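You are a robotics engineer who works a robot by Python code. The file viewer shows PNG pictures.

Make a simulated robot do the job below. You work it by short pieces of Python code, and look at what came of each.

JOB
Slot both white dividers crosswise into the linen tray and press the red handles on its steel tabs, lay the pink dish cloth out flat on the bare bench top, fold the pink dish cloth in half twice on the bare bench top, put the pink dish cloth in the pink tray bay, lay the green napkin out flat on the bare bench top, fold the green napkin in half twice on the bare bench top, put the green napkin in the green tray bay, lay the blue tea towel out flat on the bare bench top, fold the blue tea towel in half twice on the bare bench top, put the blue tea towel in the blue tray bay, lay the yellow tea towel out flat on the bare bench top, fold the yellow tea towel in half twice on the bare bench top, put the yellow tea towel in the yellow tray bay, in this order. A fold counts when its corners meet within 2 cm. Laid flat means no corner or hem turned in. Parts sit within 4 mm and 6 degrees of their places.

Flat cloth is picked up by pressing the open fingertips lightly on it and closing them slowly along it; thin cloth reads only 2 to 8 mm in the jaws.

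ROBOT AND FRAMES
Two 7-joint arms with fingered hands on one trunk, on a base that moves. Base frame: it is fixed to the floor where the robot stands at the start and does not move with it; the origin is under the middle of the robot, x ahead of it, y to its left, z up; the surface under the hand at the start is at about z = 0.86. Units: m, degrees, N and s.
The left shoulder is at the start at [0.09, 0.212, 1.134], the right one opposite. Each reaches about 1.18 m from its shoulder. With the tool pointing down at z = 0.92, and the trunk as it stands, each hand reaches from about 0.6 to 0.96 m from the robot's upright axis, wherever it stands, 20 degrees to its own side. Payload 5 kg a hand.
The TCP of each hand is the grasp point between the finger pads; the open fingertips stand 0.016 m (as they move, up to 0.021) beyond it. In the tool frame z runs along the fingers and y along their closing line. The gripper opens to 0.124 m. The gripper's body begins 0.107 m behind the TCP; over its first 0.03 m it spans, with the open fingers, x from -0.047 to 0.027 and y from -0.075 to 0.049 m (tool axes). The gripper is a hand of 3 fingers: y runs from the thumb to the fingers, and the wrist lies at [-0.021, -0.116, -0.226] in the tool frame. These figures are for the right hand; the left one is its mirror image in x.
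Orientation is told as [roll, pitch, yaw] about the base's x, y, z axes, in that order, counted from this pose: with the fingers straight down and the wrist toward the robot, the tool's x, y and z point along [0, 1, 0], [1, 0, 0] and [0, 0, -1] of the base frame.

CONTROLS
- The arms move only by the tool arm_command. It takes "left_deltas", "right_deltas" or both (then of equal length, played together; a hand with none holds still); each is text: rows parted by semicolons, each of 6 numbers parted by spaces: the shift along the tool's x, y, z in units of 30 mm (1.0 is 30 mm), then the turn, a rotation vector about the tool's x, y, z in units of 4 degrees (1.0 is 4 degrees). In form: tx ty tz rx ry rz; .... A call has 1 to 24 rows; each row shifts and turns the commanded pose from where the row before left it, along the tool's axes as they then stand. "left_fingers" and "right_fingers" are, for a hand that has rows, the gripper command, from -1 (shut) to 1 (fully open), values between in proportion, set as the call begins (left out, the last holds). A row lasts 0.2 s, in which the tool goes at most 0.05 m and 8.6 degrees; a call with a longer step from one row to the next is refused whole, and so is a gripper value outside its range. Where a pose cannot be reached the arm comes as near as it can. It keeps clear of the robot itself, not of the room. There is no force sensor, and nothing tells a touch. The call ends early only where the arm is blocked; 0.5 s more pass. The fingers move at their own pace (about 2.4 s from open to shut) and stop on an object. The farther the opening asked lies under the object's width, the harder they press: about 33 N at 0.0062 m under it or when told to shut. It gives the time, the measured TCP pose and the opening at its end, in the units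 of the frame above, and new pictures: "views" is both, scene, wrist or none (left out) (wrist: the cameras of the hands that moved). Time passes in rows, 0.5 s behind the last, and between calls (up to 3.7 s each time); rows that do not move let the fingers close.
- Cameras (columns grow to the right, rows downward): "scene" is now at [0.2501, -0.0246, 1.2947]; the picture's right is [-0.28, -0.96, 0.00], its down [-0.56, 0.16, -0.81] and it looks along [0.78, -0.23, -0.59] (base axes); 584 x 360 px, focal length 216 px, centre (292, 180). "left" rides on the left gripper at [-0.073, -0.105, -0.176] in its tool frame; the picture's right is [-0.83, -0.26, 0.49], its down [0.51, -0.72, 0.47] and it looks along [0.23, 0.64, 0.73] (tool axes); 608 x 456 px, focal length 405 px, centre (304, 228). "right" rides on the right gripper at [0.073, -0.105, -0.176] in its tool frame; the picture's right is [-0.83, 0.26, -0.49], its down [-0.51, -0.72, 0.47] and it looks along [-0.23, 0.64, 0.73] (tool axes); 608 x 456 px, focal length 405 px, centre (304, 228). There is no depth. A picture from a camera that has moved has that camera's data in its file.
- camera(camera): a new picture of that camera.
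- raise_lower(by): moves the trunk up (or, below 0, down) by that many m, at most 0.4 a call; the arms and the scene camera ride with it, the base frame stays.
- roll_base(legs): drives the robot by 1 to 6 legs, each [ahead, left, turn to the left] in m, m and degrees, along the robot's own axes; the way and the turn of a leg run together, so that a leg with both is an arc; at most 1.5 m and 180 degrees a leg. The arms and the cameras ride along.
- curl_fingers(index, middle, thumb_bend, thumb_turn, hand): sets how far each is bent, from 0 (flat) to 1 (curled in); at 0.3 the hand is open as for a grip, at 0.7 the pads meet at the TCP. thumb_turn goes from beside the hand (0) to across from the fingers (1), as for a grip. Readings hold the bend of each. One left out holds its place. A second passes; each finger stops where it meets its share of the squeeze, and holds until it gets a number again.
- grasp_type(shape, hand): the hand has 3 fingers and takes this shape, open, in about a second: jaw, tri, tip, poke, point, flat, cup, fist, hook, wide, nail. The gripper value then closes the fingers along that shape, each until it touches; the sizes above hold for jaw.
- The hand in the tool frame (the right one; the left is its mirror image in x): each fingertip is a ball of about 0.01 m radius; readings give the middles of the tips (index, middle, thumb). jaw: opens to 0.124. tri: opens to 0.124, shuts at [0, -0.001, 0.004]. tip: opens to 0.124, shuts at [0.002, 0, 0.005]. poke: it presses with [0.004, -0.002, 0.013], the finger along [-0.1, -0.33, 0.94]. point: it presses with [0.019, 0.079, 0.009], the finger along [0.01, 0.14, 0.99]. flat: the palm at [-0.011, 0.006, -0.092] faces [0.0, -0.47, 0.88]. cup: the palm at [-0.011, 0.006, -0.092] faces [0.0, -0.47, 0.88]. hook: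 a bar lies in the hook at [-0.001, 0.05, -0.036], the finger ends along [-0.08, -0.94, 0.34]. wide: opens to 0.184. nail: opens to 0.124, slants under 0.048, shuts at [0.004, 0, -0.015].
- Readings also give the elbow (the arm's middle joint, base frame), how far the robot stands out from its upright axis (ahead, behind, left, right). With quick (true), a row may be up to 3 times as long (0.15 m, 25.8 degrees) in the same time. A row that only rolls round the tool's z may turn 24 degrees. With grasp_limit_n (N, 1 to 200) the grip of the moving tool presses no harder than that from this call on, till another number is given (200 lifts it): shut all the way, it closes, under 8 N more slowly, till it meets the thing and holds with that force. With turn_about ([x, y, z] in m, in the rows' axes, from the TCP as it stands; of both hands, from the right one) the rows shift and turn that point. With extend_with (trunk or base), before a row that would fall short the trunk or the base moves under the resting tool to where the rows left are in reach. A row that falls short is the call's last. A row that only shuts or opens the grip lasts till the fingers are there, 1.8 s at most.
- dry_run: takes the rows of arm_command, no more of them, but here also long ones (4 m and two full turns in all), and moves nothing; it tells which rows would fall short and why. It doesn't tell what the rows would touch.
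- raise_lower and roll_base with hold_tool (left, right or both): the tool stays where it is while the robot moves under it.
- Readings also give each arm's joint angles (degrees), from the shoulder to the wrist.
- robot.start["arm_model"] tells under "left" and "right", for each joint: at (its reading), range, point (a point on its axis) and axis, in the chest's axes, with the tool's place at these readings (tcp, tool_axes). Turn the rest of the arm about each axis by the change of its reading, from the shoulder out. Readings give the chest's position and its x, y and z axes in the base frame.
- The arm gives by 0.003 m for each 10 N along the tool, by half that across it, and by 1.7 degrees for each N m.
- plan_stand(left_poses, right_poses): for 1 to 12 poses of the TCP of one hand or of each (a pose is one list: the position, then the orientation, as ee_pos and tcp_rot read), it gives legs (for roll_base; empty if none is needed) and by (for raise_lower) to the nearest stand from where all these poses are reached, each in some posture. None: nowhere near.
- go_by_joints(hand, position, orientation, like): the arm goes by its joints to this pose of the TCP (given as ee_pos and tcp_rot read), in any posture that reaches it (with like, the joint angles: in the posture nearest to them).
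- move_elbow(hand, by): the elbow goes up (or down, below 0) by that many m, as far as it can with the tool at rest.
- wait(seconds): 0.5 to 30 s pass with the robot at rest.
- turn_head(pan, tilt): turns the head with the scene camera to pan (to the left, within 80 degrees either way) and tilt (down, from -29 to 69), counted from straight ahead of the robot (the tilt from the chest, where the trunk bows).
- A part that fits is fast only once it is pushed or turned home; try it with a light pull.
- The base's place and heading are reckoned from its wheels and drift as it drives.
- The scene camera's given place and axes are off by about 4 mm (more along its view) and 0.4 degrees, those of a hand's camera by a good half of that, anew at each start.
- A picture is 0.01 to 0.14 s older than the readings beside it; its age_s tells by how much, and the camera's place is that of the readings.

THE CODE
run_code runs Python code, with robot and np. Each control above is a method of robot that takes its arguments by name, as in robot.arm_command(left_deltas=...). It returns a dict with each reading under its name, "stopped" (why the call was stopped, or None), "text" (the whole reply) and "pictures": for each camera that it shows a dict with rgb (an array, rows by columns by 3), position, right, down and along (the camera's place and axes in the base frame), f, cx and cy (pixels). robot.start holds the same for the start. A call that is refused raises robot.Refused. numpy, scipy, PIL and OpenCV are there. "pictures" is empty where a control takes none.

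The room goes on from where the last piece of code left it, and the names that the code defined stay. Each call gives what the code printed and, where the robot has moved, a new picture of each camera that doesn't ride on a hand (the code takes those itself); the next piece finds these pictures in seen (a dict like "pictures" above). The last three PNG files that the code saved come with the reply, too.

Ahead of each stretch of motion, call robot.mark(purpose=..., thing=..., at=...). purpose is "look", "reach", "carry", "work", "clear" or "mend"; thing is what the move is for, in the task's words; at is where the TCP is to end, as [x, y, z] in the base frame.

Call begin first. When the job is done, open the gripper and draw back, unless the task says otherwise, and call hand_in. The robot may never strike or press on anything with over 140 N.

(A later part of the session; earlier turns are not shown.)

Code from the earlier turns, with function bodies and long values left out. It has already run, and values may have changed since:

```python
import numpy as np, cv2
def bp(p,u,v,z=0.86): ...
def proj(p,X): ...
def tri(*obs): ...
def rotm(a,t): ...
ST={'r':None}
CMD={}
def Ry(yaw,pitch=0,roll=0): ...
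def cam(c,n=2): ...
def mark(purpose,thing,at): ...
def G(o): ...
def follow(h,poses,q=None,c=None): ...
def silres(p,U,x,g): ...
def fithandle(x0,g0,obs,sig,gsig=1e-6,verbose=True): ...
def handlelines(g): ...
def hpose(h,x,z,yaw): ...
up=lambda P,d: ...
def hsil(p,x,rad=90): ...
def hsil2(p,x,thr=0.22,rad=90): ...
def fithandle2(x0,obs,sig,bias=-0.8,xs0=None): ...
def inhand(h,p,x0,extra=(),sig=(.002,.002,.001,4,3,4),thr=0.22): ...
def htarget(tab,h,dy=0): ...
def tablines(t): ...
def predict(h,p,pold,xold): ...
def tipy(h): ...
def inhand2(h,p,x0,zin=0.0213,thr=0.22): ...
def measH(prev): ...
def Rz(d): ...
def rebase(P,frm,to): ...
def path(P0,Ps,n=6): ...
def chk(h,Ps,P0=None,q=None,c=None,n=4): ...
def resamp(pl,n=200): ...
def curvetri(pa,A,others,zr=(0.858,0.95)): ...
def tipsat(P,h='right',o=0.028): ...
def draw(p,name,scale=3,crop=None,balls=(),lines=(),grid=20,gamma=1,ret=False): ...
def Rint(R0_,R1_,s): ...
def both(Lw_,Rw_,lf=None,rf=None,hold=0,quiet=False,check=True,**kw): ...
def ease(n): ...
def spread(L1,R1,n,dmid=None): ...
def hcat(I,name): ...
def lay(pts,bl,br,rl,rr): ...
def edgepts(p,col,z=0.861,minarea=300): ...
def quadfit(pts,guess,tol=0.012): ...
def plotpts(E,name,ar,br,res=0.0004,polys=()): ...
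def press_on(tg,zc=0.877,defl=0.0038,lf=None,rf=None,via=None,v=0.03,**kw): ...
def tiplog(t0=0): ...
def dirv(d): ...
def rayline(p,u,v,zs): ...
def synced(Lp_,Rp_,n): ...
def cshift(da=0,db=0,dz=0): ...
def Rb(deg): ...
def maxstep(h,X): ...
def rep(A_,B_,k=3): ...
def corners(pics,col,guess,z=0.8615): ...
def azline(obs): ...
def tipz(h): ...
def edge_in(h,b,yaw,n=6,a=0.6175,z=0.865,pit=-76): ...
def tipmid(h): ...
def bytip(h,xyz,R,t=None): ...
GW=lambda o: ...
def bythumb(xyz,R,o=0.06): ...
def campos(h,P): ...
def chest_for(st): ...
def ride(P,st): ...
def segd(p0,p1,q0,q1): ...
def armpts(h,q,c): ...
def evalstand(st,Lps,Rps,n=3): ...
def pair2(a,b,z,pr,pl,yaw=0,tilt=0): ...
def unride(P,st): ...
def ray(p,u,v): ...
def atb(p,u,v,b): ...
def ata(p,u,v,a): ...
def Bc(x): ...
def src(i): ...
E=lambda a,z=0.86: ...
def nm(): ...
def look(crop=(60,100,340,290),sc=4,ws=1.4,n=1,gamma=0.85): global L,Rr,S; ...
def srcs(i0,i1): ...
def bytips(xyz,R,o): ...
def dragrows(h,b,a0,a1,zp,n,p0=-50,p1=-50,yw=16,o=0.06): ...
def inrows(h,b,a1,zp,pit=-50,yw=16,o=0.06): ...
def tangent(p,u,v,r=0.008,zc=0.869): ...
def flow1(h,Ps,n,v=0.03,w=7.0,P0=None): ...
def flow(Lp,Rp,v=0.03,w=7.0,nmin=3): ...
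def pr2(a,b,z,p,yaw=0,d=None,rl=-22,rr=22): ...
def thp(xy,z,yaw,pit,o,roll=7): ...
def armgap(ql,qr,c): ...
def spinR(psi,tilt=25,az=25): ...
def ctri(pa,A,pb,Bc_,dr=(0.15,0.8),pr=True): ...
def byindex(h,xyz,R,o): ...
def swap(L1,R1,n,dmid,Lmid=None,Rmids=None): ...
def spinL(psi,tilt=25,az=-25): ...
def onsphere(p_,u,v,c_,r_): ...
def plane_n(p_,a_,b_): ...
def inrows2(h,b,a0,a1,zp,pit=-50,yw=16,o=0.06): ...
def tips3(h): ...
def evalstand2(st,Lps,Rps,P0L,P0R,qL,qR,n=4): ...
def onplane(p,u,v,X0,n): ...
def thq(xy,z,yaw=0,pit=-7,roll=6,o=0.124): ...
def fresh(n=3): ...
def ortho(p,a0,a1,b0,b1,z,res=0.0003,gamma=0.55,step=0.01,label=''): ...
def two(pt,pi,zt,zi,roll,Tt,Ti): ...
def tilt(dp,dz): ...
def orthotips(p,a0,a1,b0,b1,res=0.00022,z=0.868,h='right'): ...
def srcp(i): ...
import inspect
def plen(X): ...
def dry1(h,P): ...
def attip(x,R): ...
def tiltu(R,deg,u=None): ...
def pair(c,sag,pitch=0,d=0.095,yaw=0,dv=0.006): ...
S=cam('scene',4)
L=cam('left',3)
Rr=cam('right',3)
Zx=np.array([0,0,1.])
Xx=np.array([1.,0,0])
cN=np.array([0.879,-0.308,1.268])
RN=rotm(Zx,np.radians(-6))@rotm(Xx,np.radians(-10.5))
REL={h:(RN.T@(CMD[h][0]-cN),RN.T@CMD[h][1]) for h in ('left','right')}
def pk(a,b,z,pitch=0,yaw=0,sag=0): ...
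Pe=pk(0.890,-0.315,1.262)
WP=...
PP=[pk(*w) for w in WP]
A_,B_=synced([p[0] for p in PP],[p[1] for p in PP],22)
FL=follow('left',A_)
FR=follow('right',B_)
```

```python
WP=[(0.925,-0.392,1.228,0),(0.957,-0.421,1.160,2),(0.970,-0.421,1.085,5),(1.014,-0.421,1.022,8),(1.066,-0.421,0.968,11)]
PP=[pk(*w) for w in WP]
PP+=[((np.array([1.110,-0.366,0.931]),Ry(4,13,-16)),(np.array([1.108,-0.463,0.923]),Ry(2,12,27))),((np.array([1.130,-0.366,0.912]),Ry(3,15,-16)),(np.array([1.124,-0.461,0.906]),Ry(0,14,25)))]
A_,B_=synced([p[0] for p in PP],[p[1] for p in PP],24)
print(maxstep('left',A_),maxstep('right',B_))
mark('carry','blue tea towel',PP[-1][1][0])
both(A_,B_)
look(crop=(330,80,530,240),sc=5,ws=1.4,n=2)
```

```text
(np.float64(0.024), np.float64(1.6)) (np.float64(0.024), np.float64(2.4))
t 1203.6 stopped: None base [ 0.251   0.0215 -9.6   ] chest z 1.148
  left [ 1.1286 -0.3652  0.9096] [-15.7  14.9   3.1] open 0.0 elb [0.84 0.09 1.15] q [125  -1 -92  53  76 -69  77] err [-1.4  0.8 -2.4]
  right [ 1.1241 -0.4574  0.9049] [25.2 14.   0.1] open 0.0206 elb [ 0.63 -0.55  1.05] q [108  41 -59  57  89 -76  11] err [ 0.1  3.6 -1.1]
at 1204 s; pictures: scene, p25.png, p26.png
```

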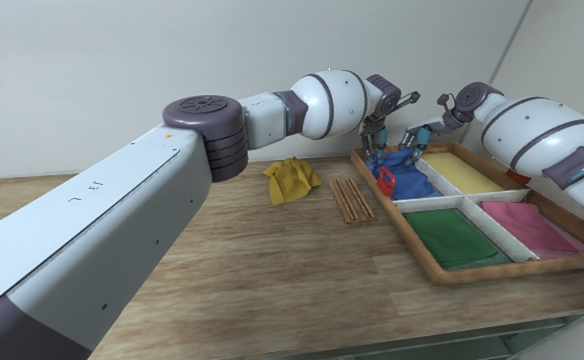

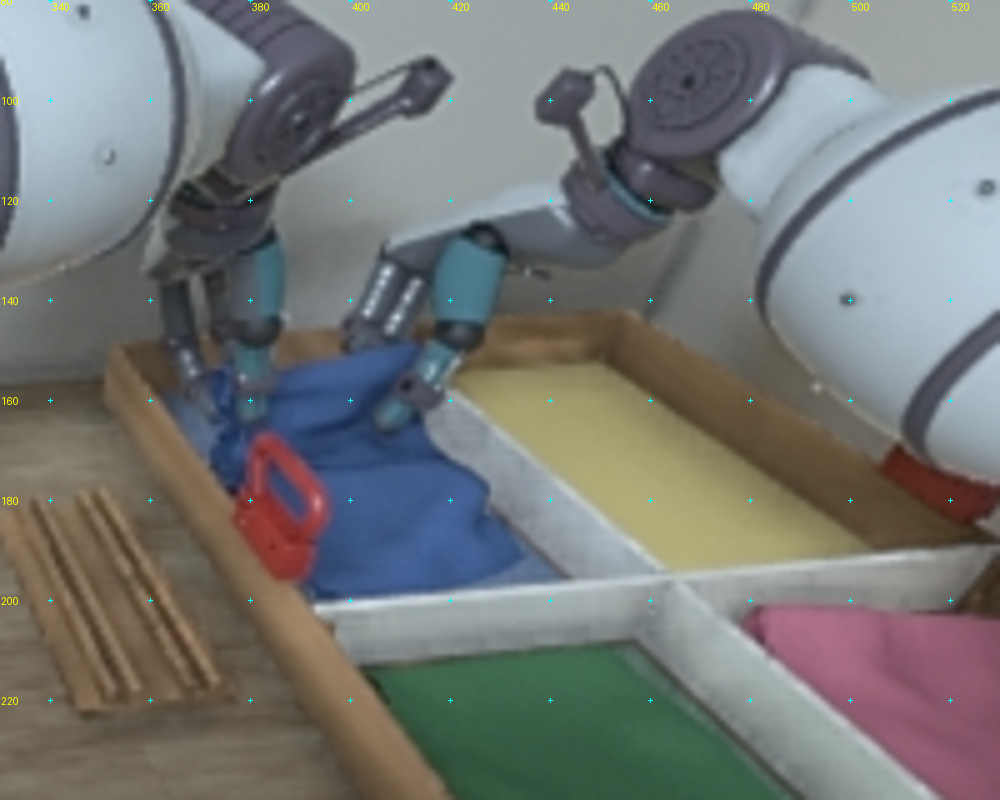

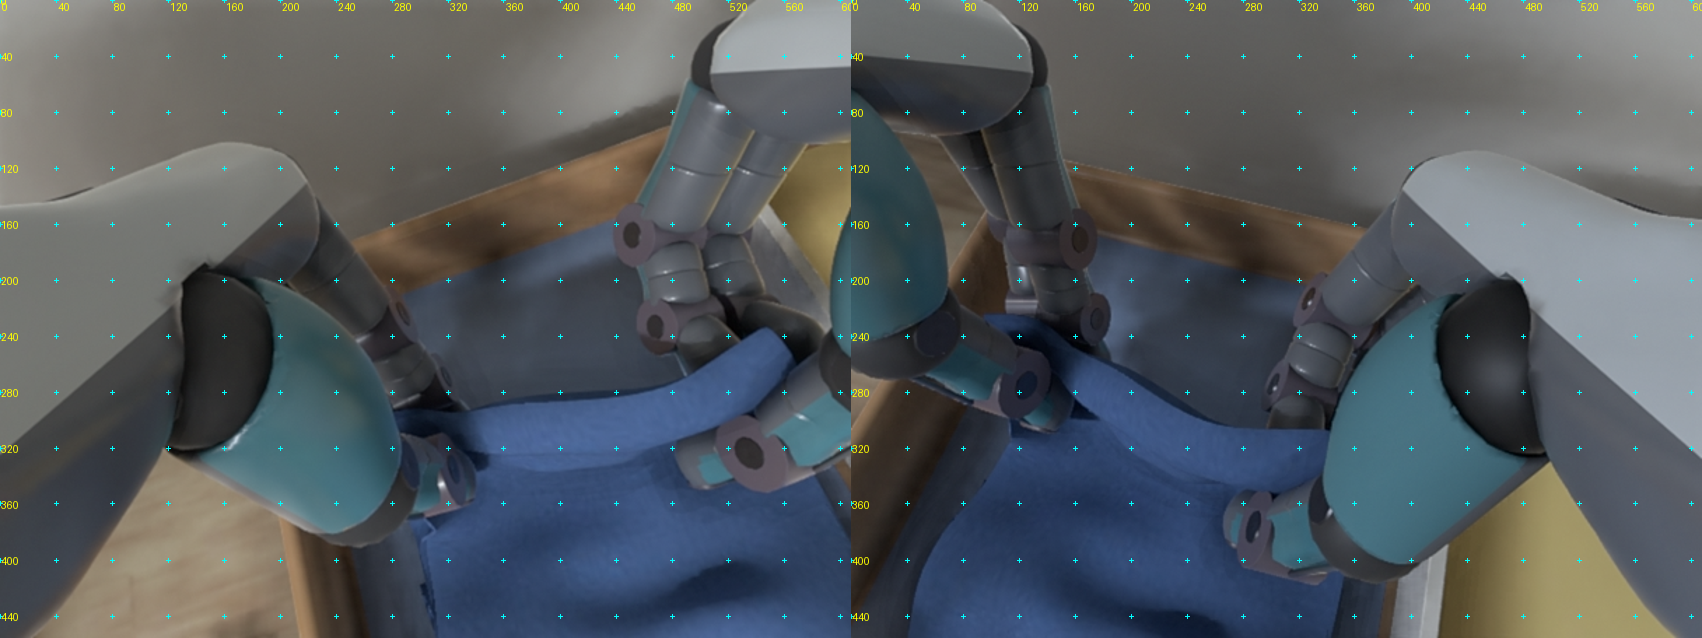

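```python
S=cam('scene',5)
draw(S,nm(),scale=14,crop=(360,140,450,210),gamma=0.65,grid=5)
for uv in ((434,192),(418,197),(400,199),(428,178),(373,172)): print(uv,np.round(bp(S,*uv,0.872),3),np.round(bp(S,*uv,0.89),3))
```

```text
(434, 192) [ 0.98  -0.494  0.872] [ 0.96  -0.473  0.89 ]
(418, 197) [ 0.963 -0.431  0.872] [ 0.944 -0.414  0.89 ]
(400, 199) [ 0.96  -0.373  0.872] [ 0.94  -0.358  0.89 ]
(428, 178) [ 1.053 -0.52   0.872] [ 1.03  -0.498  0.89 ]
(373, 172) [ 1.107 -0.35   0.872] [ 1.082 -0.336  0.89 ]
at 1204 s; pictures: p27.png
```

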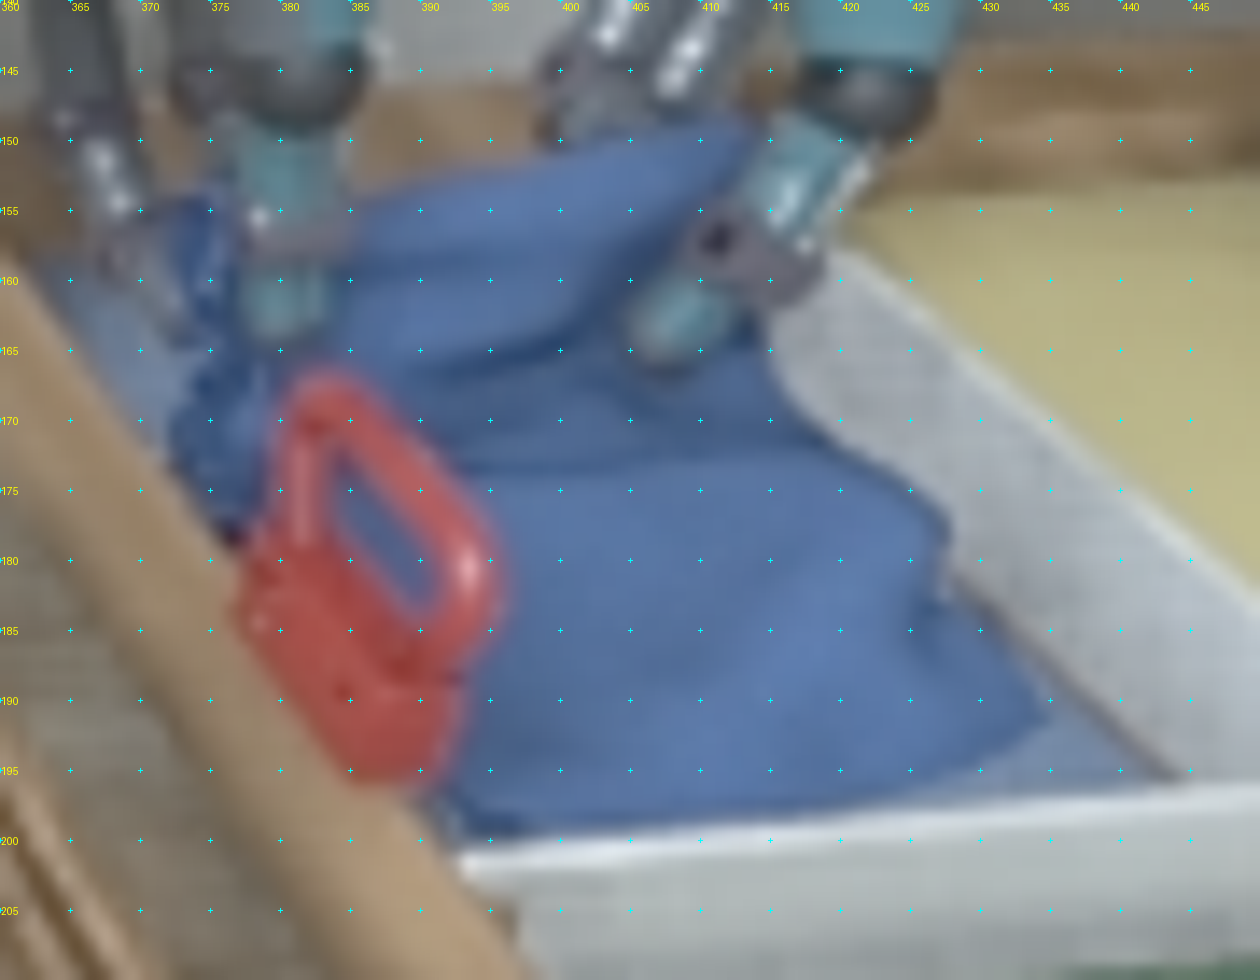

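```python
PL_=(np.array([1.151,-0.366,0.910]),Ry(3,16,-16)); PR_=(np.array([1.146,-0.461,0.907]),Ry(0,14,24))
A_,B_=synced([PL_],[PR_],4)
mark('carry','blue tea towel',PR_[0])
both(A_,B_)
look(crop=(350,130,460,215),sc=10,ws=1.4,n=3,gamma=0.7)
```

```text
t 1205.0 stopped: None base [ 0.251   0.0215 -9.6   ] chest z 1.148
  left [ 1.1508 -0.3653  0.9092] [-16.1  15.9   3. ] open 0.0 elb [0.84 0.08 1.15] q [124  -3 -91  46  78 -68  72] err [-0.2  0.7 -0.8]
  right [ 1.1472 -0.459   0.9057] [24.2 14.1  0. ] open 0.0206 elb [ 0.65 -0.53  1.06] q [110  37 -59  50  87 -76   9] err [ 1.2  2.  -1.3]
at 1205 s; pictures: scene, p28.png, p29.png
```

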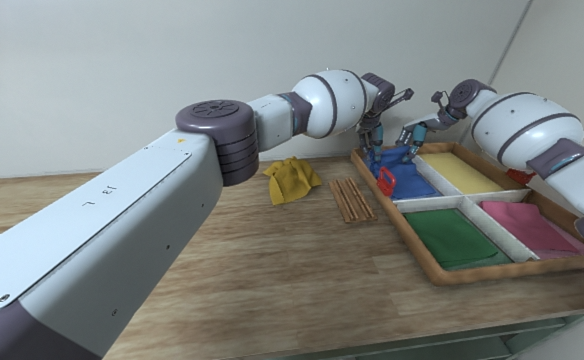

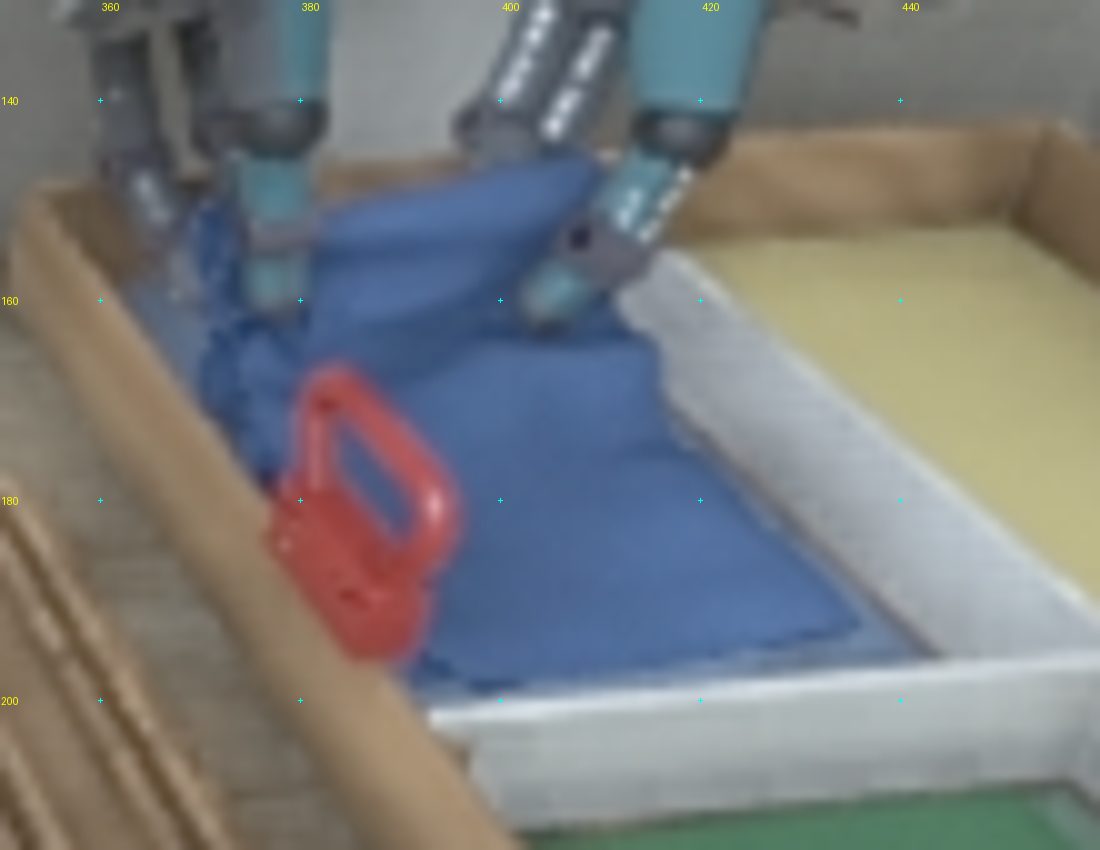

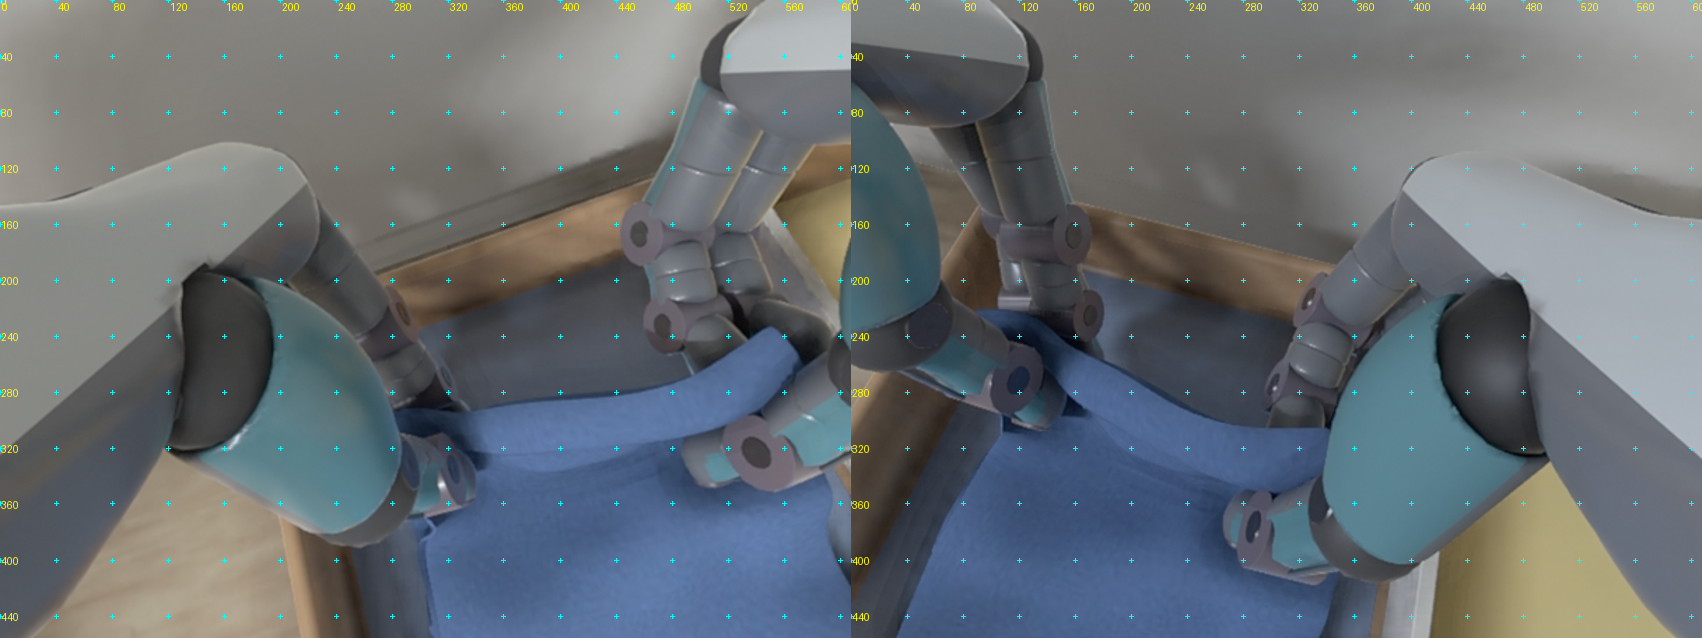

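```python
def upz(P,dz,da=0): return (P[0]+np.array([da,0,dz]),P[1])
zs=[0.004,0.010,0.017,0.026,0.038,0.055,0.078]
A_=[upz(PL_,z,0.002) for z in zs]; B_=[upz(PR_,z,0.002) for z in zs]
mark('clear','blue tea towel',[0.90,-0.45,1.04])
both(A_,B_,lf=GW(0.044),rf=G(0.044),quiet=True)
A_,B_=flow([(np.array([1.12,-0.345,1.04]),Ry(0,10,-18)),(np.array([0.93,-0.24,1.10]),Ry(-10,0,-18))],[(np.array([1.11,-0.462,1.03]),Ry(0,10,22)),(np.array([0.90,-0.455,1.04]),Ry(0,4,18))],v=0.036,w=6)
FR=follow('right',B_); print(len(A_),min(x[2][1] for x in FR))
both(A_,B_)
look(crop=(350,130,460,215),sc=10,ws=1.4,n=3,gamma=0.7)
```

```text
11 -0.668331878834986
t 1209.9 stopped: None base [ 0.2509  0.0215 -9.6   ] chest z 1.1501
  left [ 0.9287 -0.2382  1.1009] [-18.1  -0.3 -10. ] open 0.041 elb [0.83 0.31 1.26] q [140  25 -87 109  70 -76  94] err [-1.3  1.8  0.9]
  right [ 0.8999 -0.4515  1.0382] [18.1  4.  -0.4] open 0.0452 elb [ 0.4  -0.67  1.1 ] q [105  71 -53 106  90 -73  30] err [-0.1  3.5 -1.8]
at 1210 s; pictures: scene, p30.png, p31.png
```

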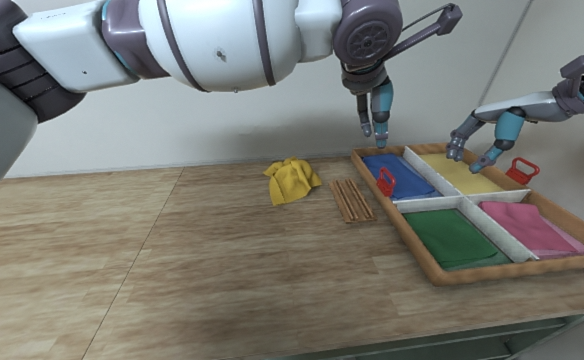

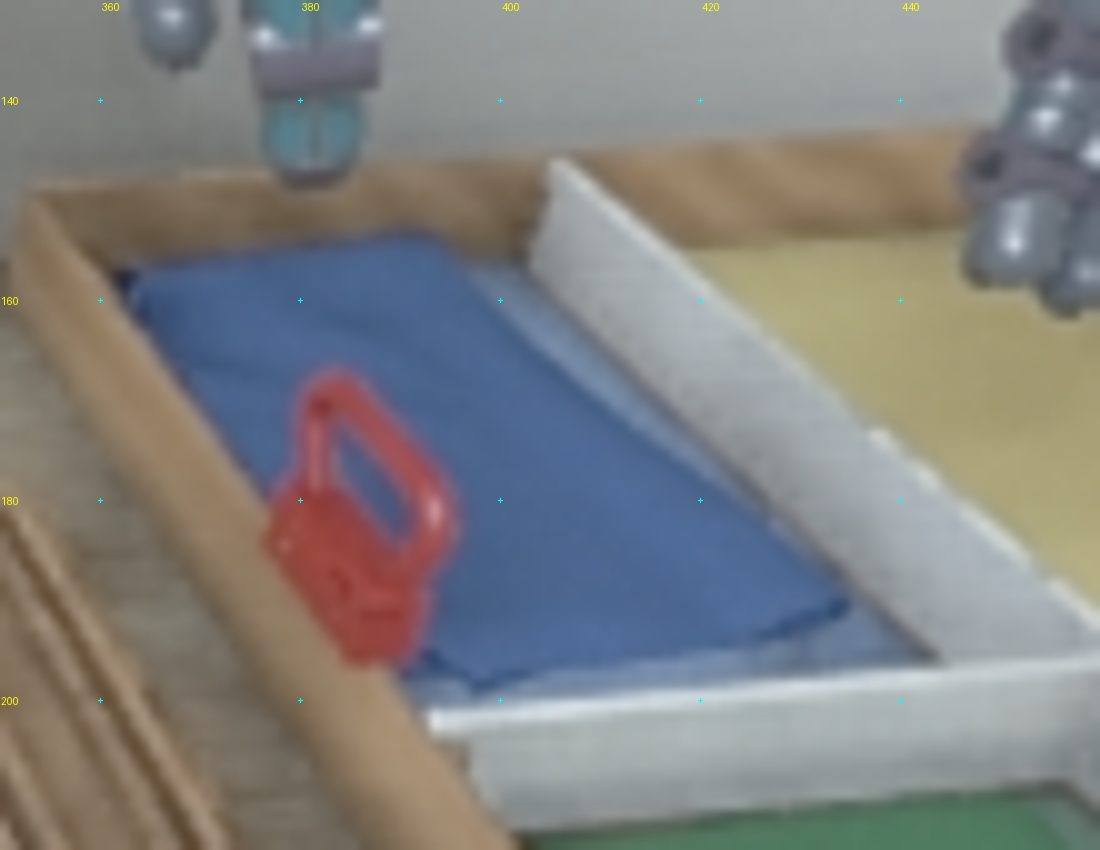

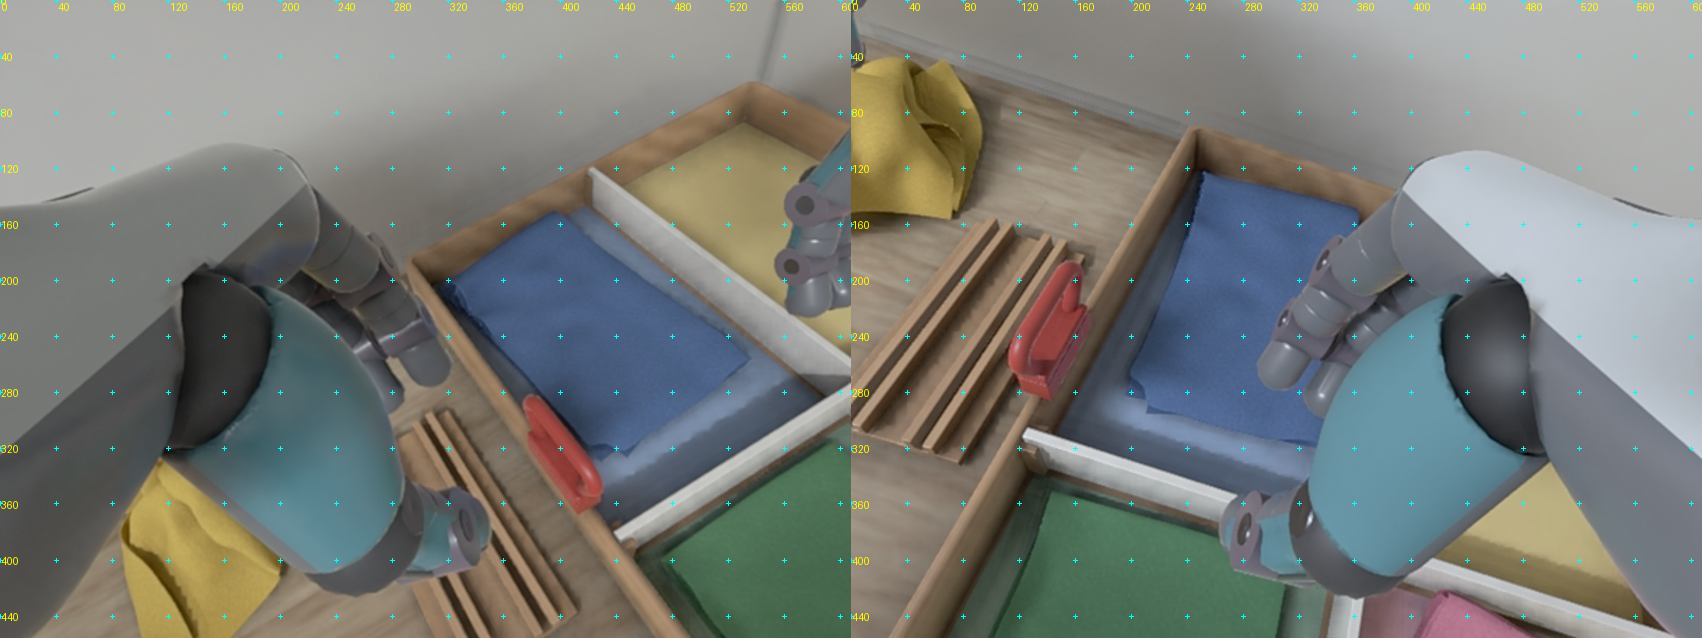

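```python
L=cam('left',6); Rr=cam('right',6)
hcat([draw(L,None,scale=13,crop=(405,290,470,345),gamma=0.6,grid=5,ret=True),draw(Rr,None,scale=13,crop=(185,250,250,305),gamma=0.6,grid=5,ret=True)],nm())
print(L['position'],Rr['position'])
```

```text
[ 0.8249 -0.2323  1.288 ] [ 0.8093 -0.4358  1.235 ]
at 1210 s; pictures: p32.png
```

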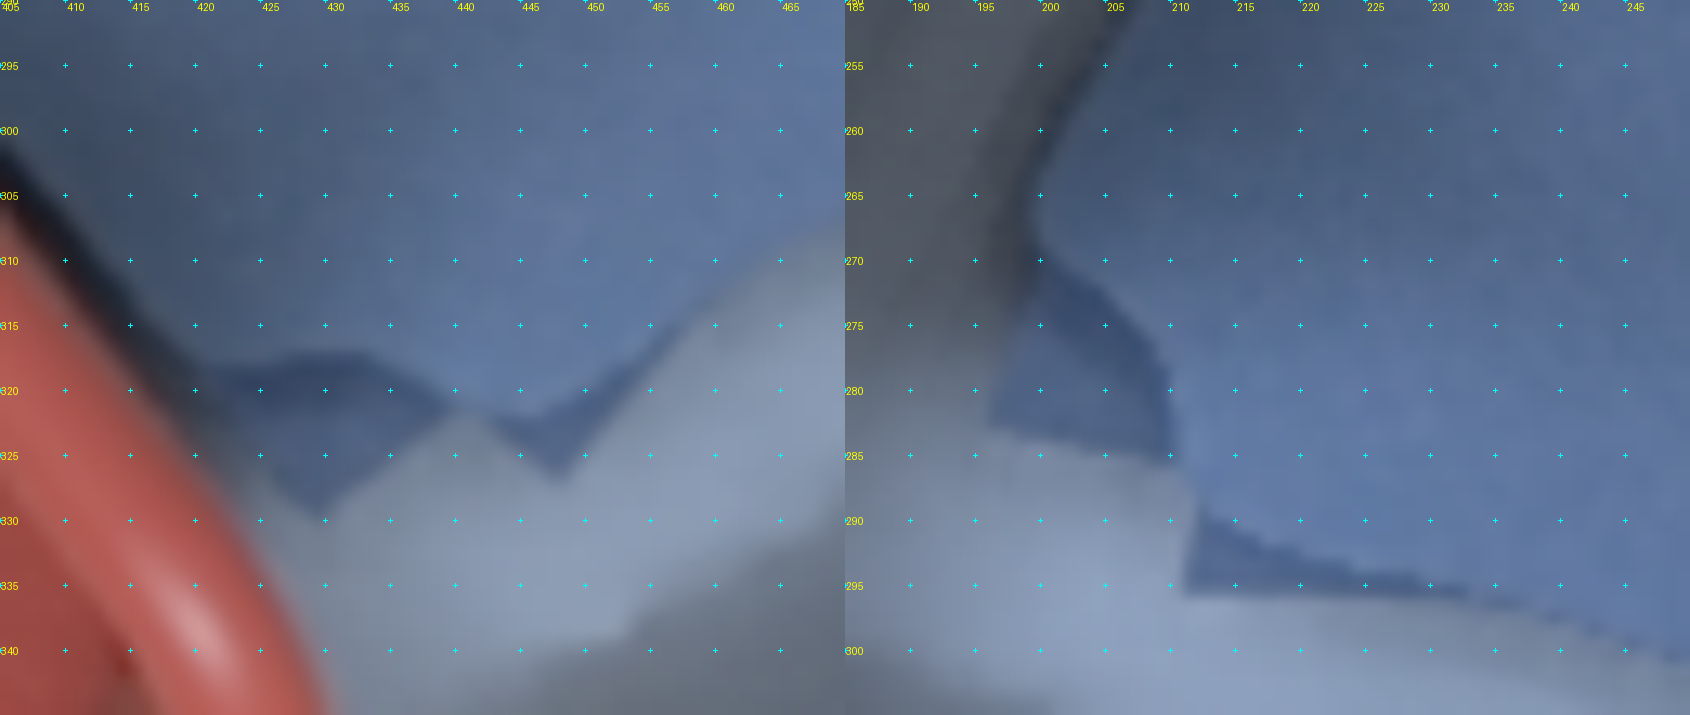

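```python
pts={'c1':((429.5,330),(196,283)),'c2':((448,327.5),(211,296)),'top':((445.5,322),(212,289.5)),'mid':((432,317),(208,276)),'bump':((420,318),(200,269))}
Q={}
for k,(l_,r_) in pts.items():
    X,e=tri((L,)+l_,(Rr,)+r_); Q[k]=X; print(k,np.round(X,4),np.round(e,1).tolist(),'| on 0.87 L',np.round(bp(L,*l_,0.87),4),'R',np.round(bp(Rr,*r_,0.87),4))
for i in Q:
    print(i,[round(float(np.linalg.norm(Q[i]-Q[j])),4) for j in Q])
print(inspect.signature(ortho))
hcat([draw(L,None,scale=5,crop=(300,140,550,350),gamma=0.6,grid=20,ret=True),draw(Rr,None,scale=5,crop=(180,110,340,330),gamma=0.6,grid=20,ret=True)],nm())
```

```text
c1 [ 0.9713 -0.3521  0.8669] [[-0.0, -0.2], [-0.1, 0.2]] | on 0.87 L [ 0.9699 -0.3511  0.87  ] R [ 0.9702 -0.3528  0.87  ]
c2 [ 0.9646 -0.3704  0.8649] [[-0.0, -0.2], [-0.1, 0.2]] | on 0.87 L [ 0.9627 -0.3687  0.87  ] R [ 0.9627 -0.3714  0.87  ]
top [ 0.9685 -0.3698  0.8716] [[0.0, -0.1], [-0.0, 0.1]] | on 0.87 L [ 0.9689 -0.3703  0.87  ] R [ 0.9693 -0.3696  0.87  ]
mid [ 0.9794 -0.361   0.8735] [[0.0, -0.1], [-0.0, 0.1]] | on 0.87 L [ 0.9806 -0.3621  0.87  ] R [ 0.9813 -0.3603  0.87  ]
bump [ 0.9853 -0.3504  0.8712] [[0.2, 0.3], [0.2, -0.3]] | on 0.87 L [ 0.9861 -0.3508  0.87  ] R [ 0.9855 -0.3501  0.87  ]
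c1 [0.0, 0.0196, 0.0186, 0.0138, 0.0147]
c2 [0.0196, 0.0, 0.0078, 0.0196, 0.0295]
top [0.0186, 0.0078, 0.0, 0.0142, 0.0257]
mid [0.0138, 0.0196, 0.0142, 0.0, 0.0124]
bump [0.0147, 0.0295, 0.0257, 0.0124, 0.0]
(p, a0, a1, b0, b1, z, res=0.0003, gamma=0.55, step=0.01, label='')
at 1210 s; pictures: none, as the robot has not moved
```

```python
o1=ortho(L,0.94,1.06,-0.44,-0.32,0.872,res=0.00015); o2=ortho(Rr,0.94,1.06,-0.44,-0.32,0.872,res=0.00015)
hcat([o1,o2],nm())
o1=ortho(L,0.92,1.23,-0.54,-0.30,0.875,res=0.0003,step=0.02); o2=ortho(Rr,0.92,1.23,-0.54,-0.30,0.875,res=0.0003,step=0.02)
hcat([o1,o2],nm())
```

```text
at 1210 s; pictures: p34.png, p35.png
```

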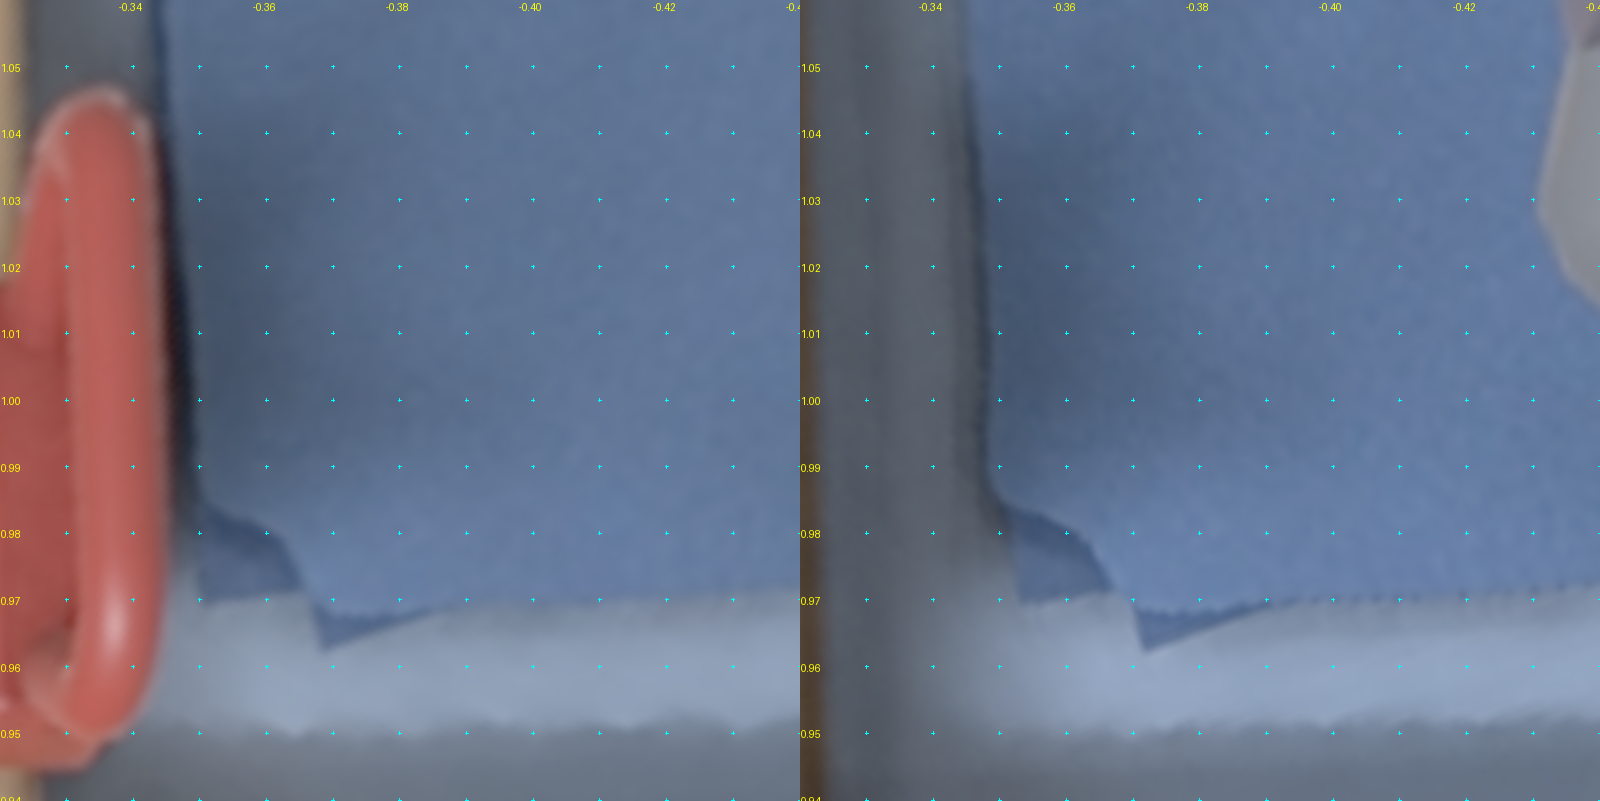

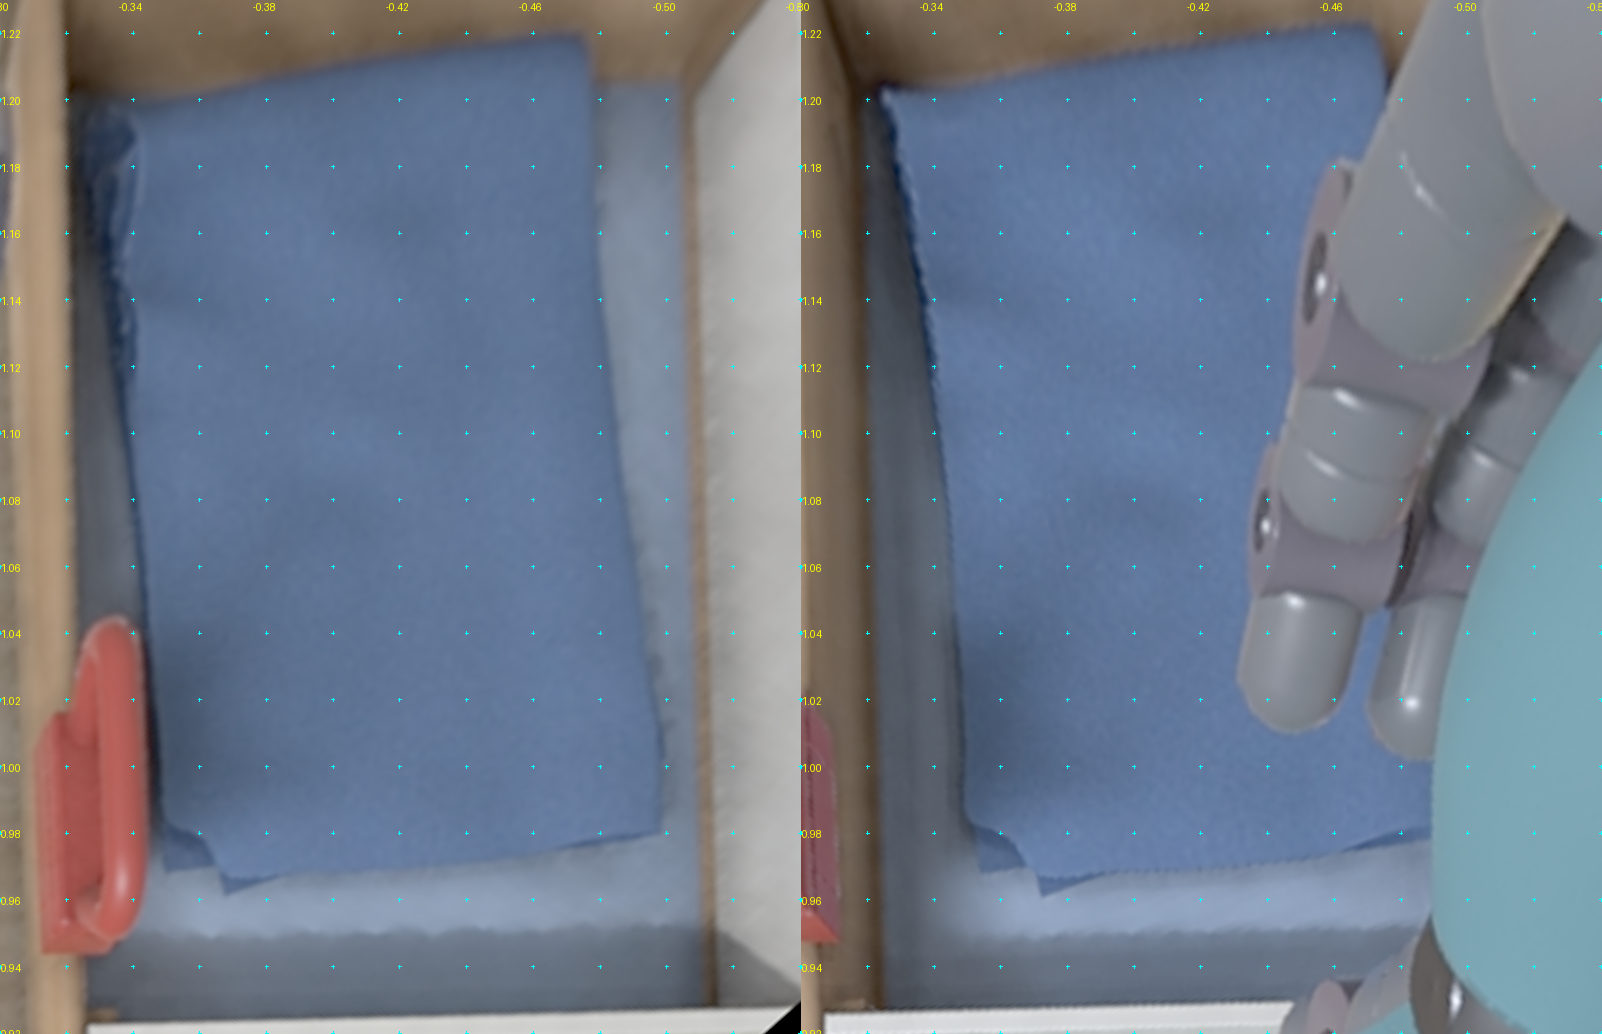

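```python
def camfor(h,P):
    s=1 if h=='right' else -1
    p,R=P
    if h=='right': rt,dn,al=[-0.83,0.26,-0.49],[-0.51,-0.72,0.47],[-0.23,0.64,0.73]
    else: rt,dn,al=[-0.83,-0.26,0.49],[0.51,-0.72,0.47],[0.23,0.64,0.73]
    return dict(position=p+R@np.array([0.073*s,-0.105,-0.176]),right=R@np.array(rt),down=R@np.array(dn),along=R@np.array(al),f=405,cx=304,cy=228)
tgt=np.array([0.972,-0.36,0.87])
for P in [(np.array([0.985,-0.405,0.935]),Ry(0,-15,18)),(np.array([0.975,-0.41,0.93]),Ry(0,-22,18)),(np.array([0.99,-0.41,0.925]),Ry(10,-20,20)),(np.array([0.99,-0.41,0.93]),Ry(0,-8,20))]:
    c=camfor('right',P); d=tgt-c['position']
    print(np.round(c['position'],3),np.round(proj(c,tgt)),'range',round(float(np.linalg.norm(d)),3),'elev',round(float(np.degrees(np.arctan2(-d[2],np.hypot(d[0],d[1])))),1),np.round(tipsat(P,'right',0.044),3).tolist())
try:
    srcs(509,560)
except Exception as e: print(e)
```

```text
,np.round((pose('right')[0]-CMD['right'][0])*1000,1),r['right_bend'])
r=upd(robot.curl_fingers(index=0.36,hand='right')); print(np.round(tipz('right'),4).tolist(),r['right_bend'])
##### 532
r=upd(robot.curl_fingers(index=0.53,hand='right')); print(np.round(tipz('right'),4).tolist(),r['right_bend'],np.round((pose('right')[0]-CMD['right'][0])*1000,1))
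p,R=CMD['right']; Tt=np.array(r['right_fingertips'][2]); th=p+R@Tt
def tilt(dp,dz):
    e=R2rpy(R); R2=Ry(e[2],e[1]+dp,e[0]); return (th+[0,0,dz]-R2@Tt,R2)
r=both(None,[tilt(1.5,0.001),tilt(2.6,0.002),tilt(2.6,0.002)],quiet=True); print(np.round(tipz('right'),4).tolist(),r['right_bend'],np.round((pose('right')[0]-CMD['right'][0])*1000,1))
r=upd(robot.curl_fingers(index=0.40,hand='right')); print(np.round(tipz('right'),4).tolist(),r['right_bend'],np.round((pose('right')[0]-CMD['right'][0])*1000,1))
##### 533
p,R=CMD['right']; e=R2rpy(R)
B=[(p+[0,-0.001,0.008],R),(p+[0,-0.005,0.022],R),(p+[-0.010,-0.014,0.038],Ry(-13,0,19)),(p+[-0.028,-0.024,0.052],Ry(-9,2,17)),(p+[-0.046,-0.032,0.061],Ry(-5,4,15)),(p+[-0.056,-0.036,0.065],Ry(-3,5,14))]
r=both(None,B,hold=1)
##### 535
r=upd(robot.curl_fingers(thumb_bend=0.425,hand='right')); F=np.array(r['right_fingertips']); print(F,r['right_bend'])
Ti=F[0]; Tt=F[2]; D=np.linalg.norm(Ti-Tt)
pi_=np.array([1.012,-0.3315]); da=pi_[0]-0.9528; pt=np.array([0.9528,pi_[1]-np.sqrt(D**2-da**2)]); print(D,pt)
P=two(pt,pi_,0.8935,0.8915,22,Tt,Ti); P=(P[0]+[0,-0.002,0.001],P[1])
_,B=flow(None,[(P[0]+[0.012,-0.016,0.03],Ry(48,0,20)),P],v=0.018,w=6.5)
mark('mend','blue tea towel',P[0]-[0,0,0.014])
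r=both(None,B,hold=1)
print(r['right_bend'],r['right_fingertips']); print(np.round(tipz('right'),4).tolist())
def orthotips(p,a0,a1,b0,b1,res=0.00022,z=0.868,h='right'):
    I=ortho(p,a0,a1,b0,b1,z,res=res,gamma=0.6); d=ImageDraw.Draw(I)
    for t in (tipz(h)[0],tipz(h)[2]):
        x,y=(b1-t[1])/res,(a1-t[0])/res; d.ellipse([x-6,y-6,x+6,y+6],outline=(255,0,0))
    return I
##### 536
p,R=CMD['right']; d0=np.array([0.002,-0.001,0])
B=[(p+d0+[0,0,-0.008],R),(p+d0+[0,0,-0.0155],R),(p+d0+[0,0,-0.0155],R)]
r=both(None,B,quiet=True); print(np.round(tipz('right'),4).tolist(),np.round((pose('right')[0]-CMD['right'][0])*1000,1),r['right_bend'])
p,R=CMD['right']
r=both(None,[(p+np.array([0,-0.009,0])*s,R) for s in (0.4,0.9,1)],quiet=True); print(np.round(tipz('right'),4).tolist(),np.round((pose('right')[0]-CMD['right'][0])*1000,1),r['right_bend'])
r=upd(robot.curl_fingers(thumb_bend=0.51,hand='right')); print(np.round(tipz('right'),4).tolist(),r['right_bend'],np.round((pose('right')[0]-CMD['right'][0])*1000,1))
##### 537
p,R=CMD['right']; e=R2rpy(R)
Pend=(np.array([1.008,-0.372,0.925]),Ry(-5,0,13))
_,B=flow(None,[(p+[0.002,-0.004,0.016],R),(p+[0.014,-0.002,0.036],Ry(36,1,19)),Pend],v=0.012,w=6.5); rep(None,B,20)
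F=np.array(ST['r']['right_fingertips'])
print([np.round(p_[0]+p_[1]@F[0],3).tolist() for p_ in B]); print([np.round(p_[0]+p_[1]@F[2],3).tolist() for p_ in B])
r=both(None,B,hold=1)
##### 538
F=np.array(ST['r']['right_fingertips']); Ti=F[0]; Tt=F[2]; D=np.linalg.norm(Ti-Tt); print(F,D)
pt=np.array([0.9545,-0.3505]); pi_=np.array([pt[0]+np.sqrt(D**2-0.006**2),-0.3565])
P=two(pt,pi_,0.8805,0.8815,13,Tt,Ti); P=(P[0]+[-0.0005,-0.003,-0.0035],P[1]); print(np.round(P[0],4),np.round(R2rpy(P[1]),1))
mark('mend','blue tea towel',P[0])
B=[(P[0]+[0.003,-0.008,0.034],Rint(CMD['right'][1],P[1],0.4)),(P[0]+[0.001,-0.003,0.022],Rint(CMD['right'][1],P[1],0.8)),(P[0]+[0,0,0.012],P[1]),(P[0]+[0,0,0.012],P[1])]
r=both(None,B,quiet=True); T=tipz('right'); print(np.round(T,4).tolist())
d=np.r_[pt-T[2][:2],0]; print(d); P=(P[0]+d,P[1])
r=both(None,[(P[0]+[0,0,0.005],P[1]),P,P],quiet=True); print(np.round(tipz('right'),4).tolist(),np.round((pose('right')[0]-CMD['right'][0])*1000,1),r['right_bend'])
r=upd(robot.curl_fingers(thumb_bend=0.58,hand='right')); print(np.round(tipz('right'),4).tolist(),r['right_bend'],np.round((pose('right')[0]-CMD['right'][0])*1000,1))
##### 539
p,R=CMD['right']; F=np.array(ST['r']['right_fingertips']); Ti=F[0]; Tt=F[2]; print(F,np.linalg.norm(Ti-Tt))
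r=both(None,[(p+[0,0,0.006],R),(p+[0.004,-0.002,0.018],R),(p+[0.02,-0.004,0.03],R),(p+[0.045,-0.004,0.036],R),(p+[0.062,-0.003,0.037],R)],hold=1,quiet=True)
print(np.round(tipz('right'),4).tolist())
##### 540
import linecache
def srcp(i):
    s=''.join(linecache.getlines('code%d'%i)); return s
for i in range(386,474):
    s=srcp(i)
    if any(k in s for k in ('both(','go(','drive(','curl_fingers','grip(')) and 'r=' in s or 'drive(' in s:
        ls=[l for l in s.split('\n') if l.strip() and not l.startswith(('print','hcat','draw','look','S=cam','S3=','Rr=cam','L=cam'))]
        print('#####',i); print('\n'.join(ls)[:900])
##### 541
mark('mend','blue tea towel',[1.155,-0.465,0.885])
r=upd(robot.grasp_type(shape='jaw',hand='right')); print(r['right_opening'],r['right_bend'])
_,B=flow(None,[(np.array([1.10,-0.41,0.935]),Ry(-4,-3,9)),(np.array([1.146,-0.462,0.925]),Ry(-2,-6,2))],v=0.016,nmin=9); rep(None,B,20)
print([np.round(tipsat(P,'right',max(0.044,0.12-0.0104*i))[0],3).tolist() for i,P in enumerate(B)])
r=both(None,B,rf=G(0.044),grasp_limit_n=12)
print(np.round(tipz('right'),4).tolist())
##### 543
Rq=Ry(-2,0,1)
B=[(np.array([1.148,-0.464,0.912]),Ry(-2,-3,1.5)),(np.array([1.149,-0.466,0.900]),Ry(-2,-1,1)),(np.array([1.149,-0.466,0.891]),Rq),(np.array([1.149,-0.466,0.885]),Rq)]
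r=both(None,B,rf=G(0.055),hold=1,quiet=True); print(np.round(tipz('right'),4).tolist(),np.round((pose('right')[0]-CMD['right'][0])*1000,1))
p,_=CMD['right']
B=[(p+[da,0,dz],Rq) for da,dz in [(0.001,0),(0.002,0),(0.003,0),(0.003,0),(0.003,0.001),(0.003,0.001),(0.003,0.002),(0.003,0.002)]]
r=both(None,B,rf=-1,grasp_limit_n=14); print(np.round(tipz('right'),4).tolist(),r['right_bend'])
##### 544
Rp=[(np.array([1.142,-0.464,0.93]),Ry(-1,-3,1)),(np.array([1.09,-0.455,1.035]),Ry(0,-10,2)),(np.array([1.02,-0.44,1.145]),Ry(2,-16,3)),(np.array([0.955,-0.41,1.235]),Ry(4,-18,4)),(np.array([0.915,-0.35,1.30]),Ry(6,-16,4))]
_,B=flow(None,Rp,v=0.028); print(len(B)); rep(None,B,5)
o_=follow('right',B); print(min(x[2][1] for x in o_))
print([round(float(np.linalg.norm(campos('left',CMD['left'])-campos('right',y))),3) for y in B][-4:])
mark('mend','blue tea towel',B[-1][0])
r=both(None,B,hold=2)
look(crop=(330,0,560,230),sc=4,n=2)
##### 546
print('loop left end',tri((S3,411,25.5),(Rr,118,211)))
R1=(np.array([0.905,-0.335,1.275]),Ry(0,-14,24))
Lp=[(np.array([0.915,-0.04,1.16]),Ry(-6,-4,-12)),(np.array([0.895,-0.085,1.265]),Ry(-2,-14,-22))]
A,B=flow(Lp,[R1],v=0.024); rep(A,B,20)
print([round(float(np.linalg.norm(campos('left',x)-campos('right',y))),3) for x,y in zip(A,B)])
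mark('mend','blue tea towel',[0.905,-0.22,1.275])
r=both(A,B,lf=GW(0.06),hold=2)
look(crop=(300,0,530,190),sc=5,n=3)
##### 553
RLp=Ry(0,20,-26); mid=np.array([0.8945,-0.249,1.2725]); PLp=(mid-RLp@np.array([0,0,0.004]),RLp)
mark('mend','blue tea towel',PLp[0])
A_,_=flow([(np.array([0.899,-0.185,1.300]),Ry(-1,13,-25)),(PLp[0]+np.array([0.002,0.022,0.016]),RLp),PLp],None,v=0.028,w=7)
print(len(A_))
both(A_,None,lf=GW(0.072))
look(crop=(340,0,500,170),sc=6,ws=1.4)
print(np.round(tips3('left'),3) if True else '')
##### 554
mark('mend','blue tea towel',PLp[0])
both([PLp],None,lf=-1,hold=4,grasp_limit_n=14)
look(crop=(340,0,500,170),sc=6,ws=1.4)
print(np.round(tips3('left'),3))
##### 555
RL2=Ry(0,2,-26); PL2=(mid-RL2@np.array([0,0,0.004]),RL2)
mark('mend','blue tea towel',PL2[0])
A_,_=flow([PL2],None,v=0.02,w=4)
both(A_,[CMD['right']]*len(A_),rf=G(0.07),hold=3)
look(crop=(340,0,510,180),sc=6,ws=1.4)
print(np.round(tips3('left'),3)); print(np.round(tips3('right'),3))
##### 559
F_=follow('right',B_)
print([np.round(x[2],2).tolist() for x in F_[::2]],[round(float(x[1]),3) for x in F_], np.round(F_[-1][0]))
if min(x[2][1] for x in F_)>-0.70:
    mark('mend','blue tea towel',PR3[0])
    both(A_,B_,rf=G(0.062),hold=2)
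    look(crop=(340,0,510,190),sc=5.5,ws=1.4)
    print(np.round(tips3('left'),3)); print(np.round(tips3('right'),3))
at 1210 s; pictures: none, as the robot has not moved
```

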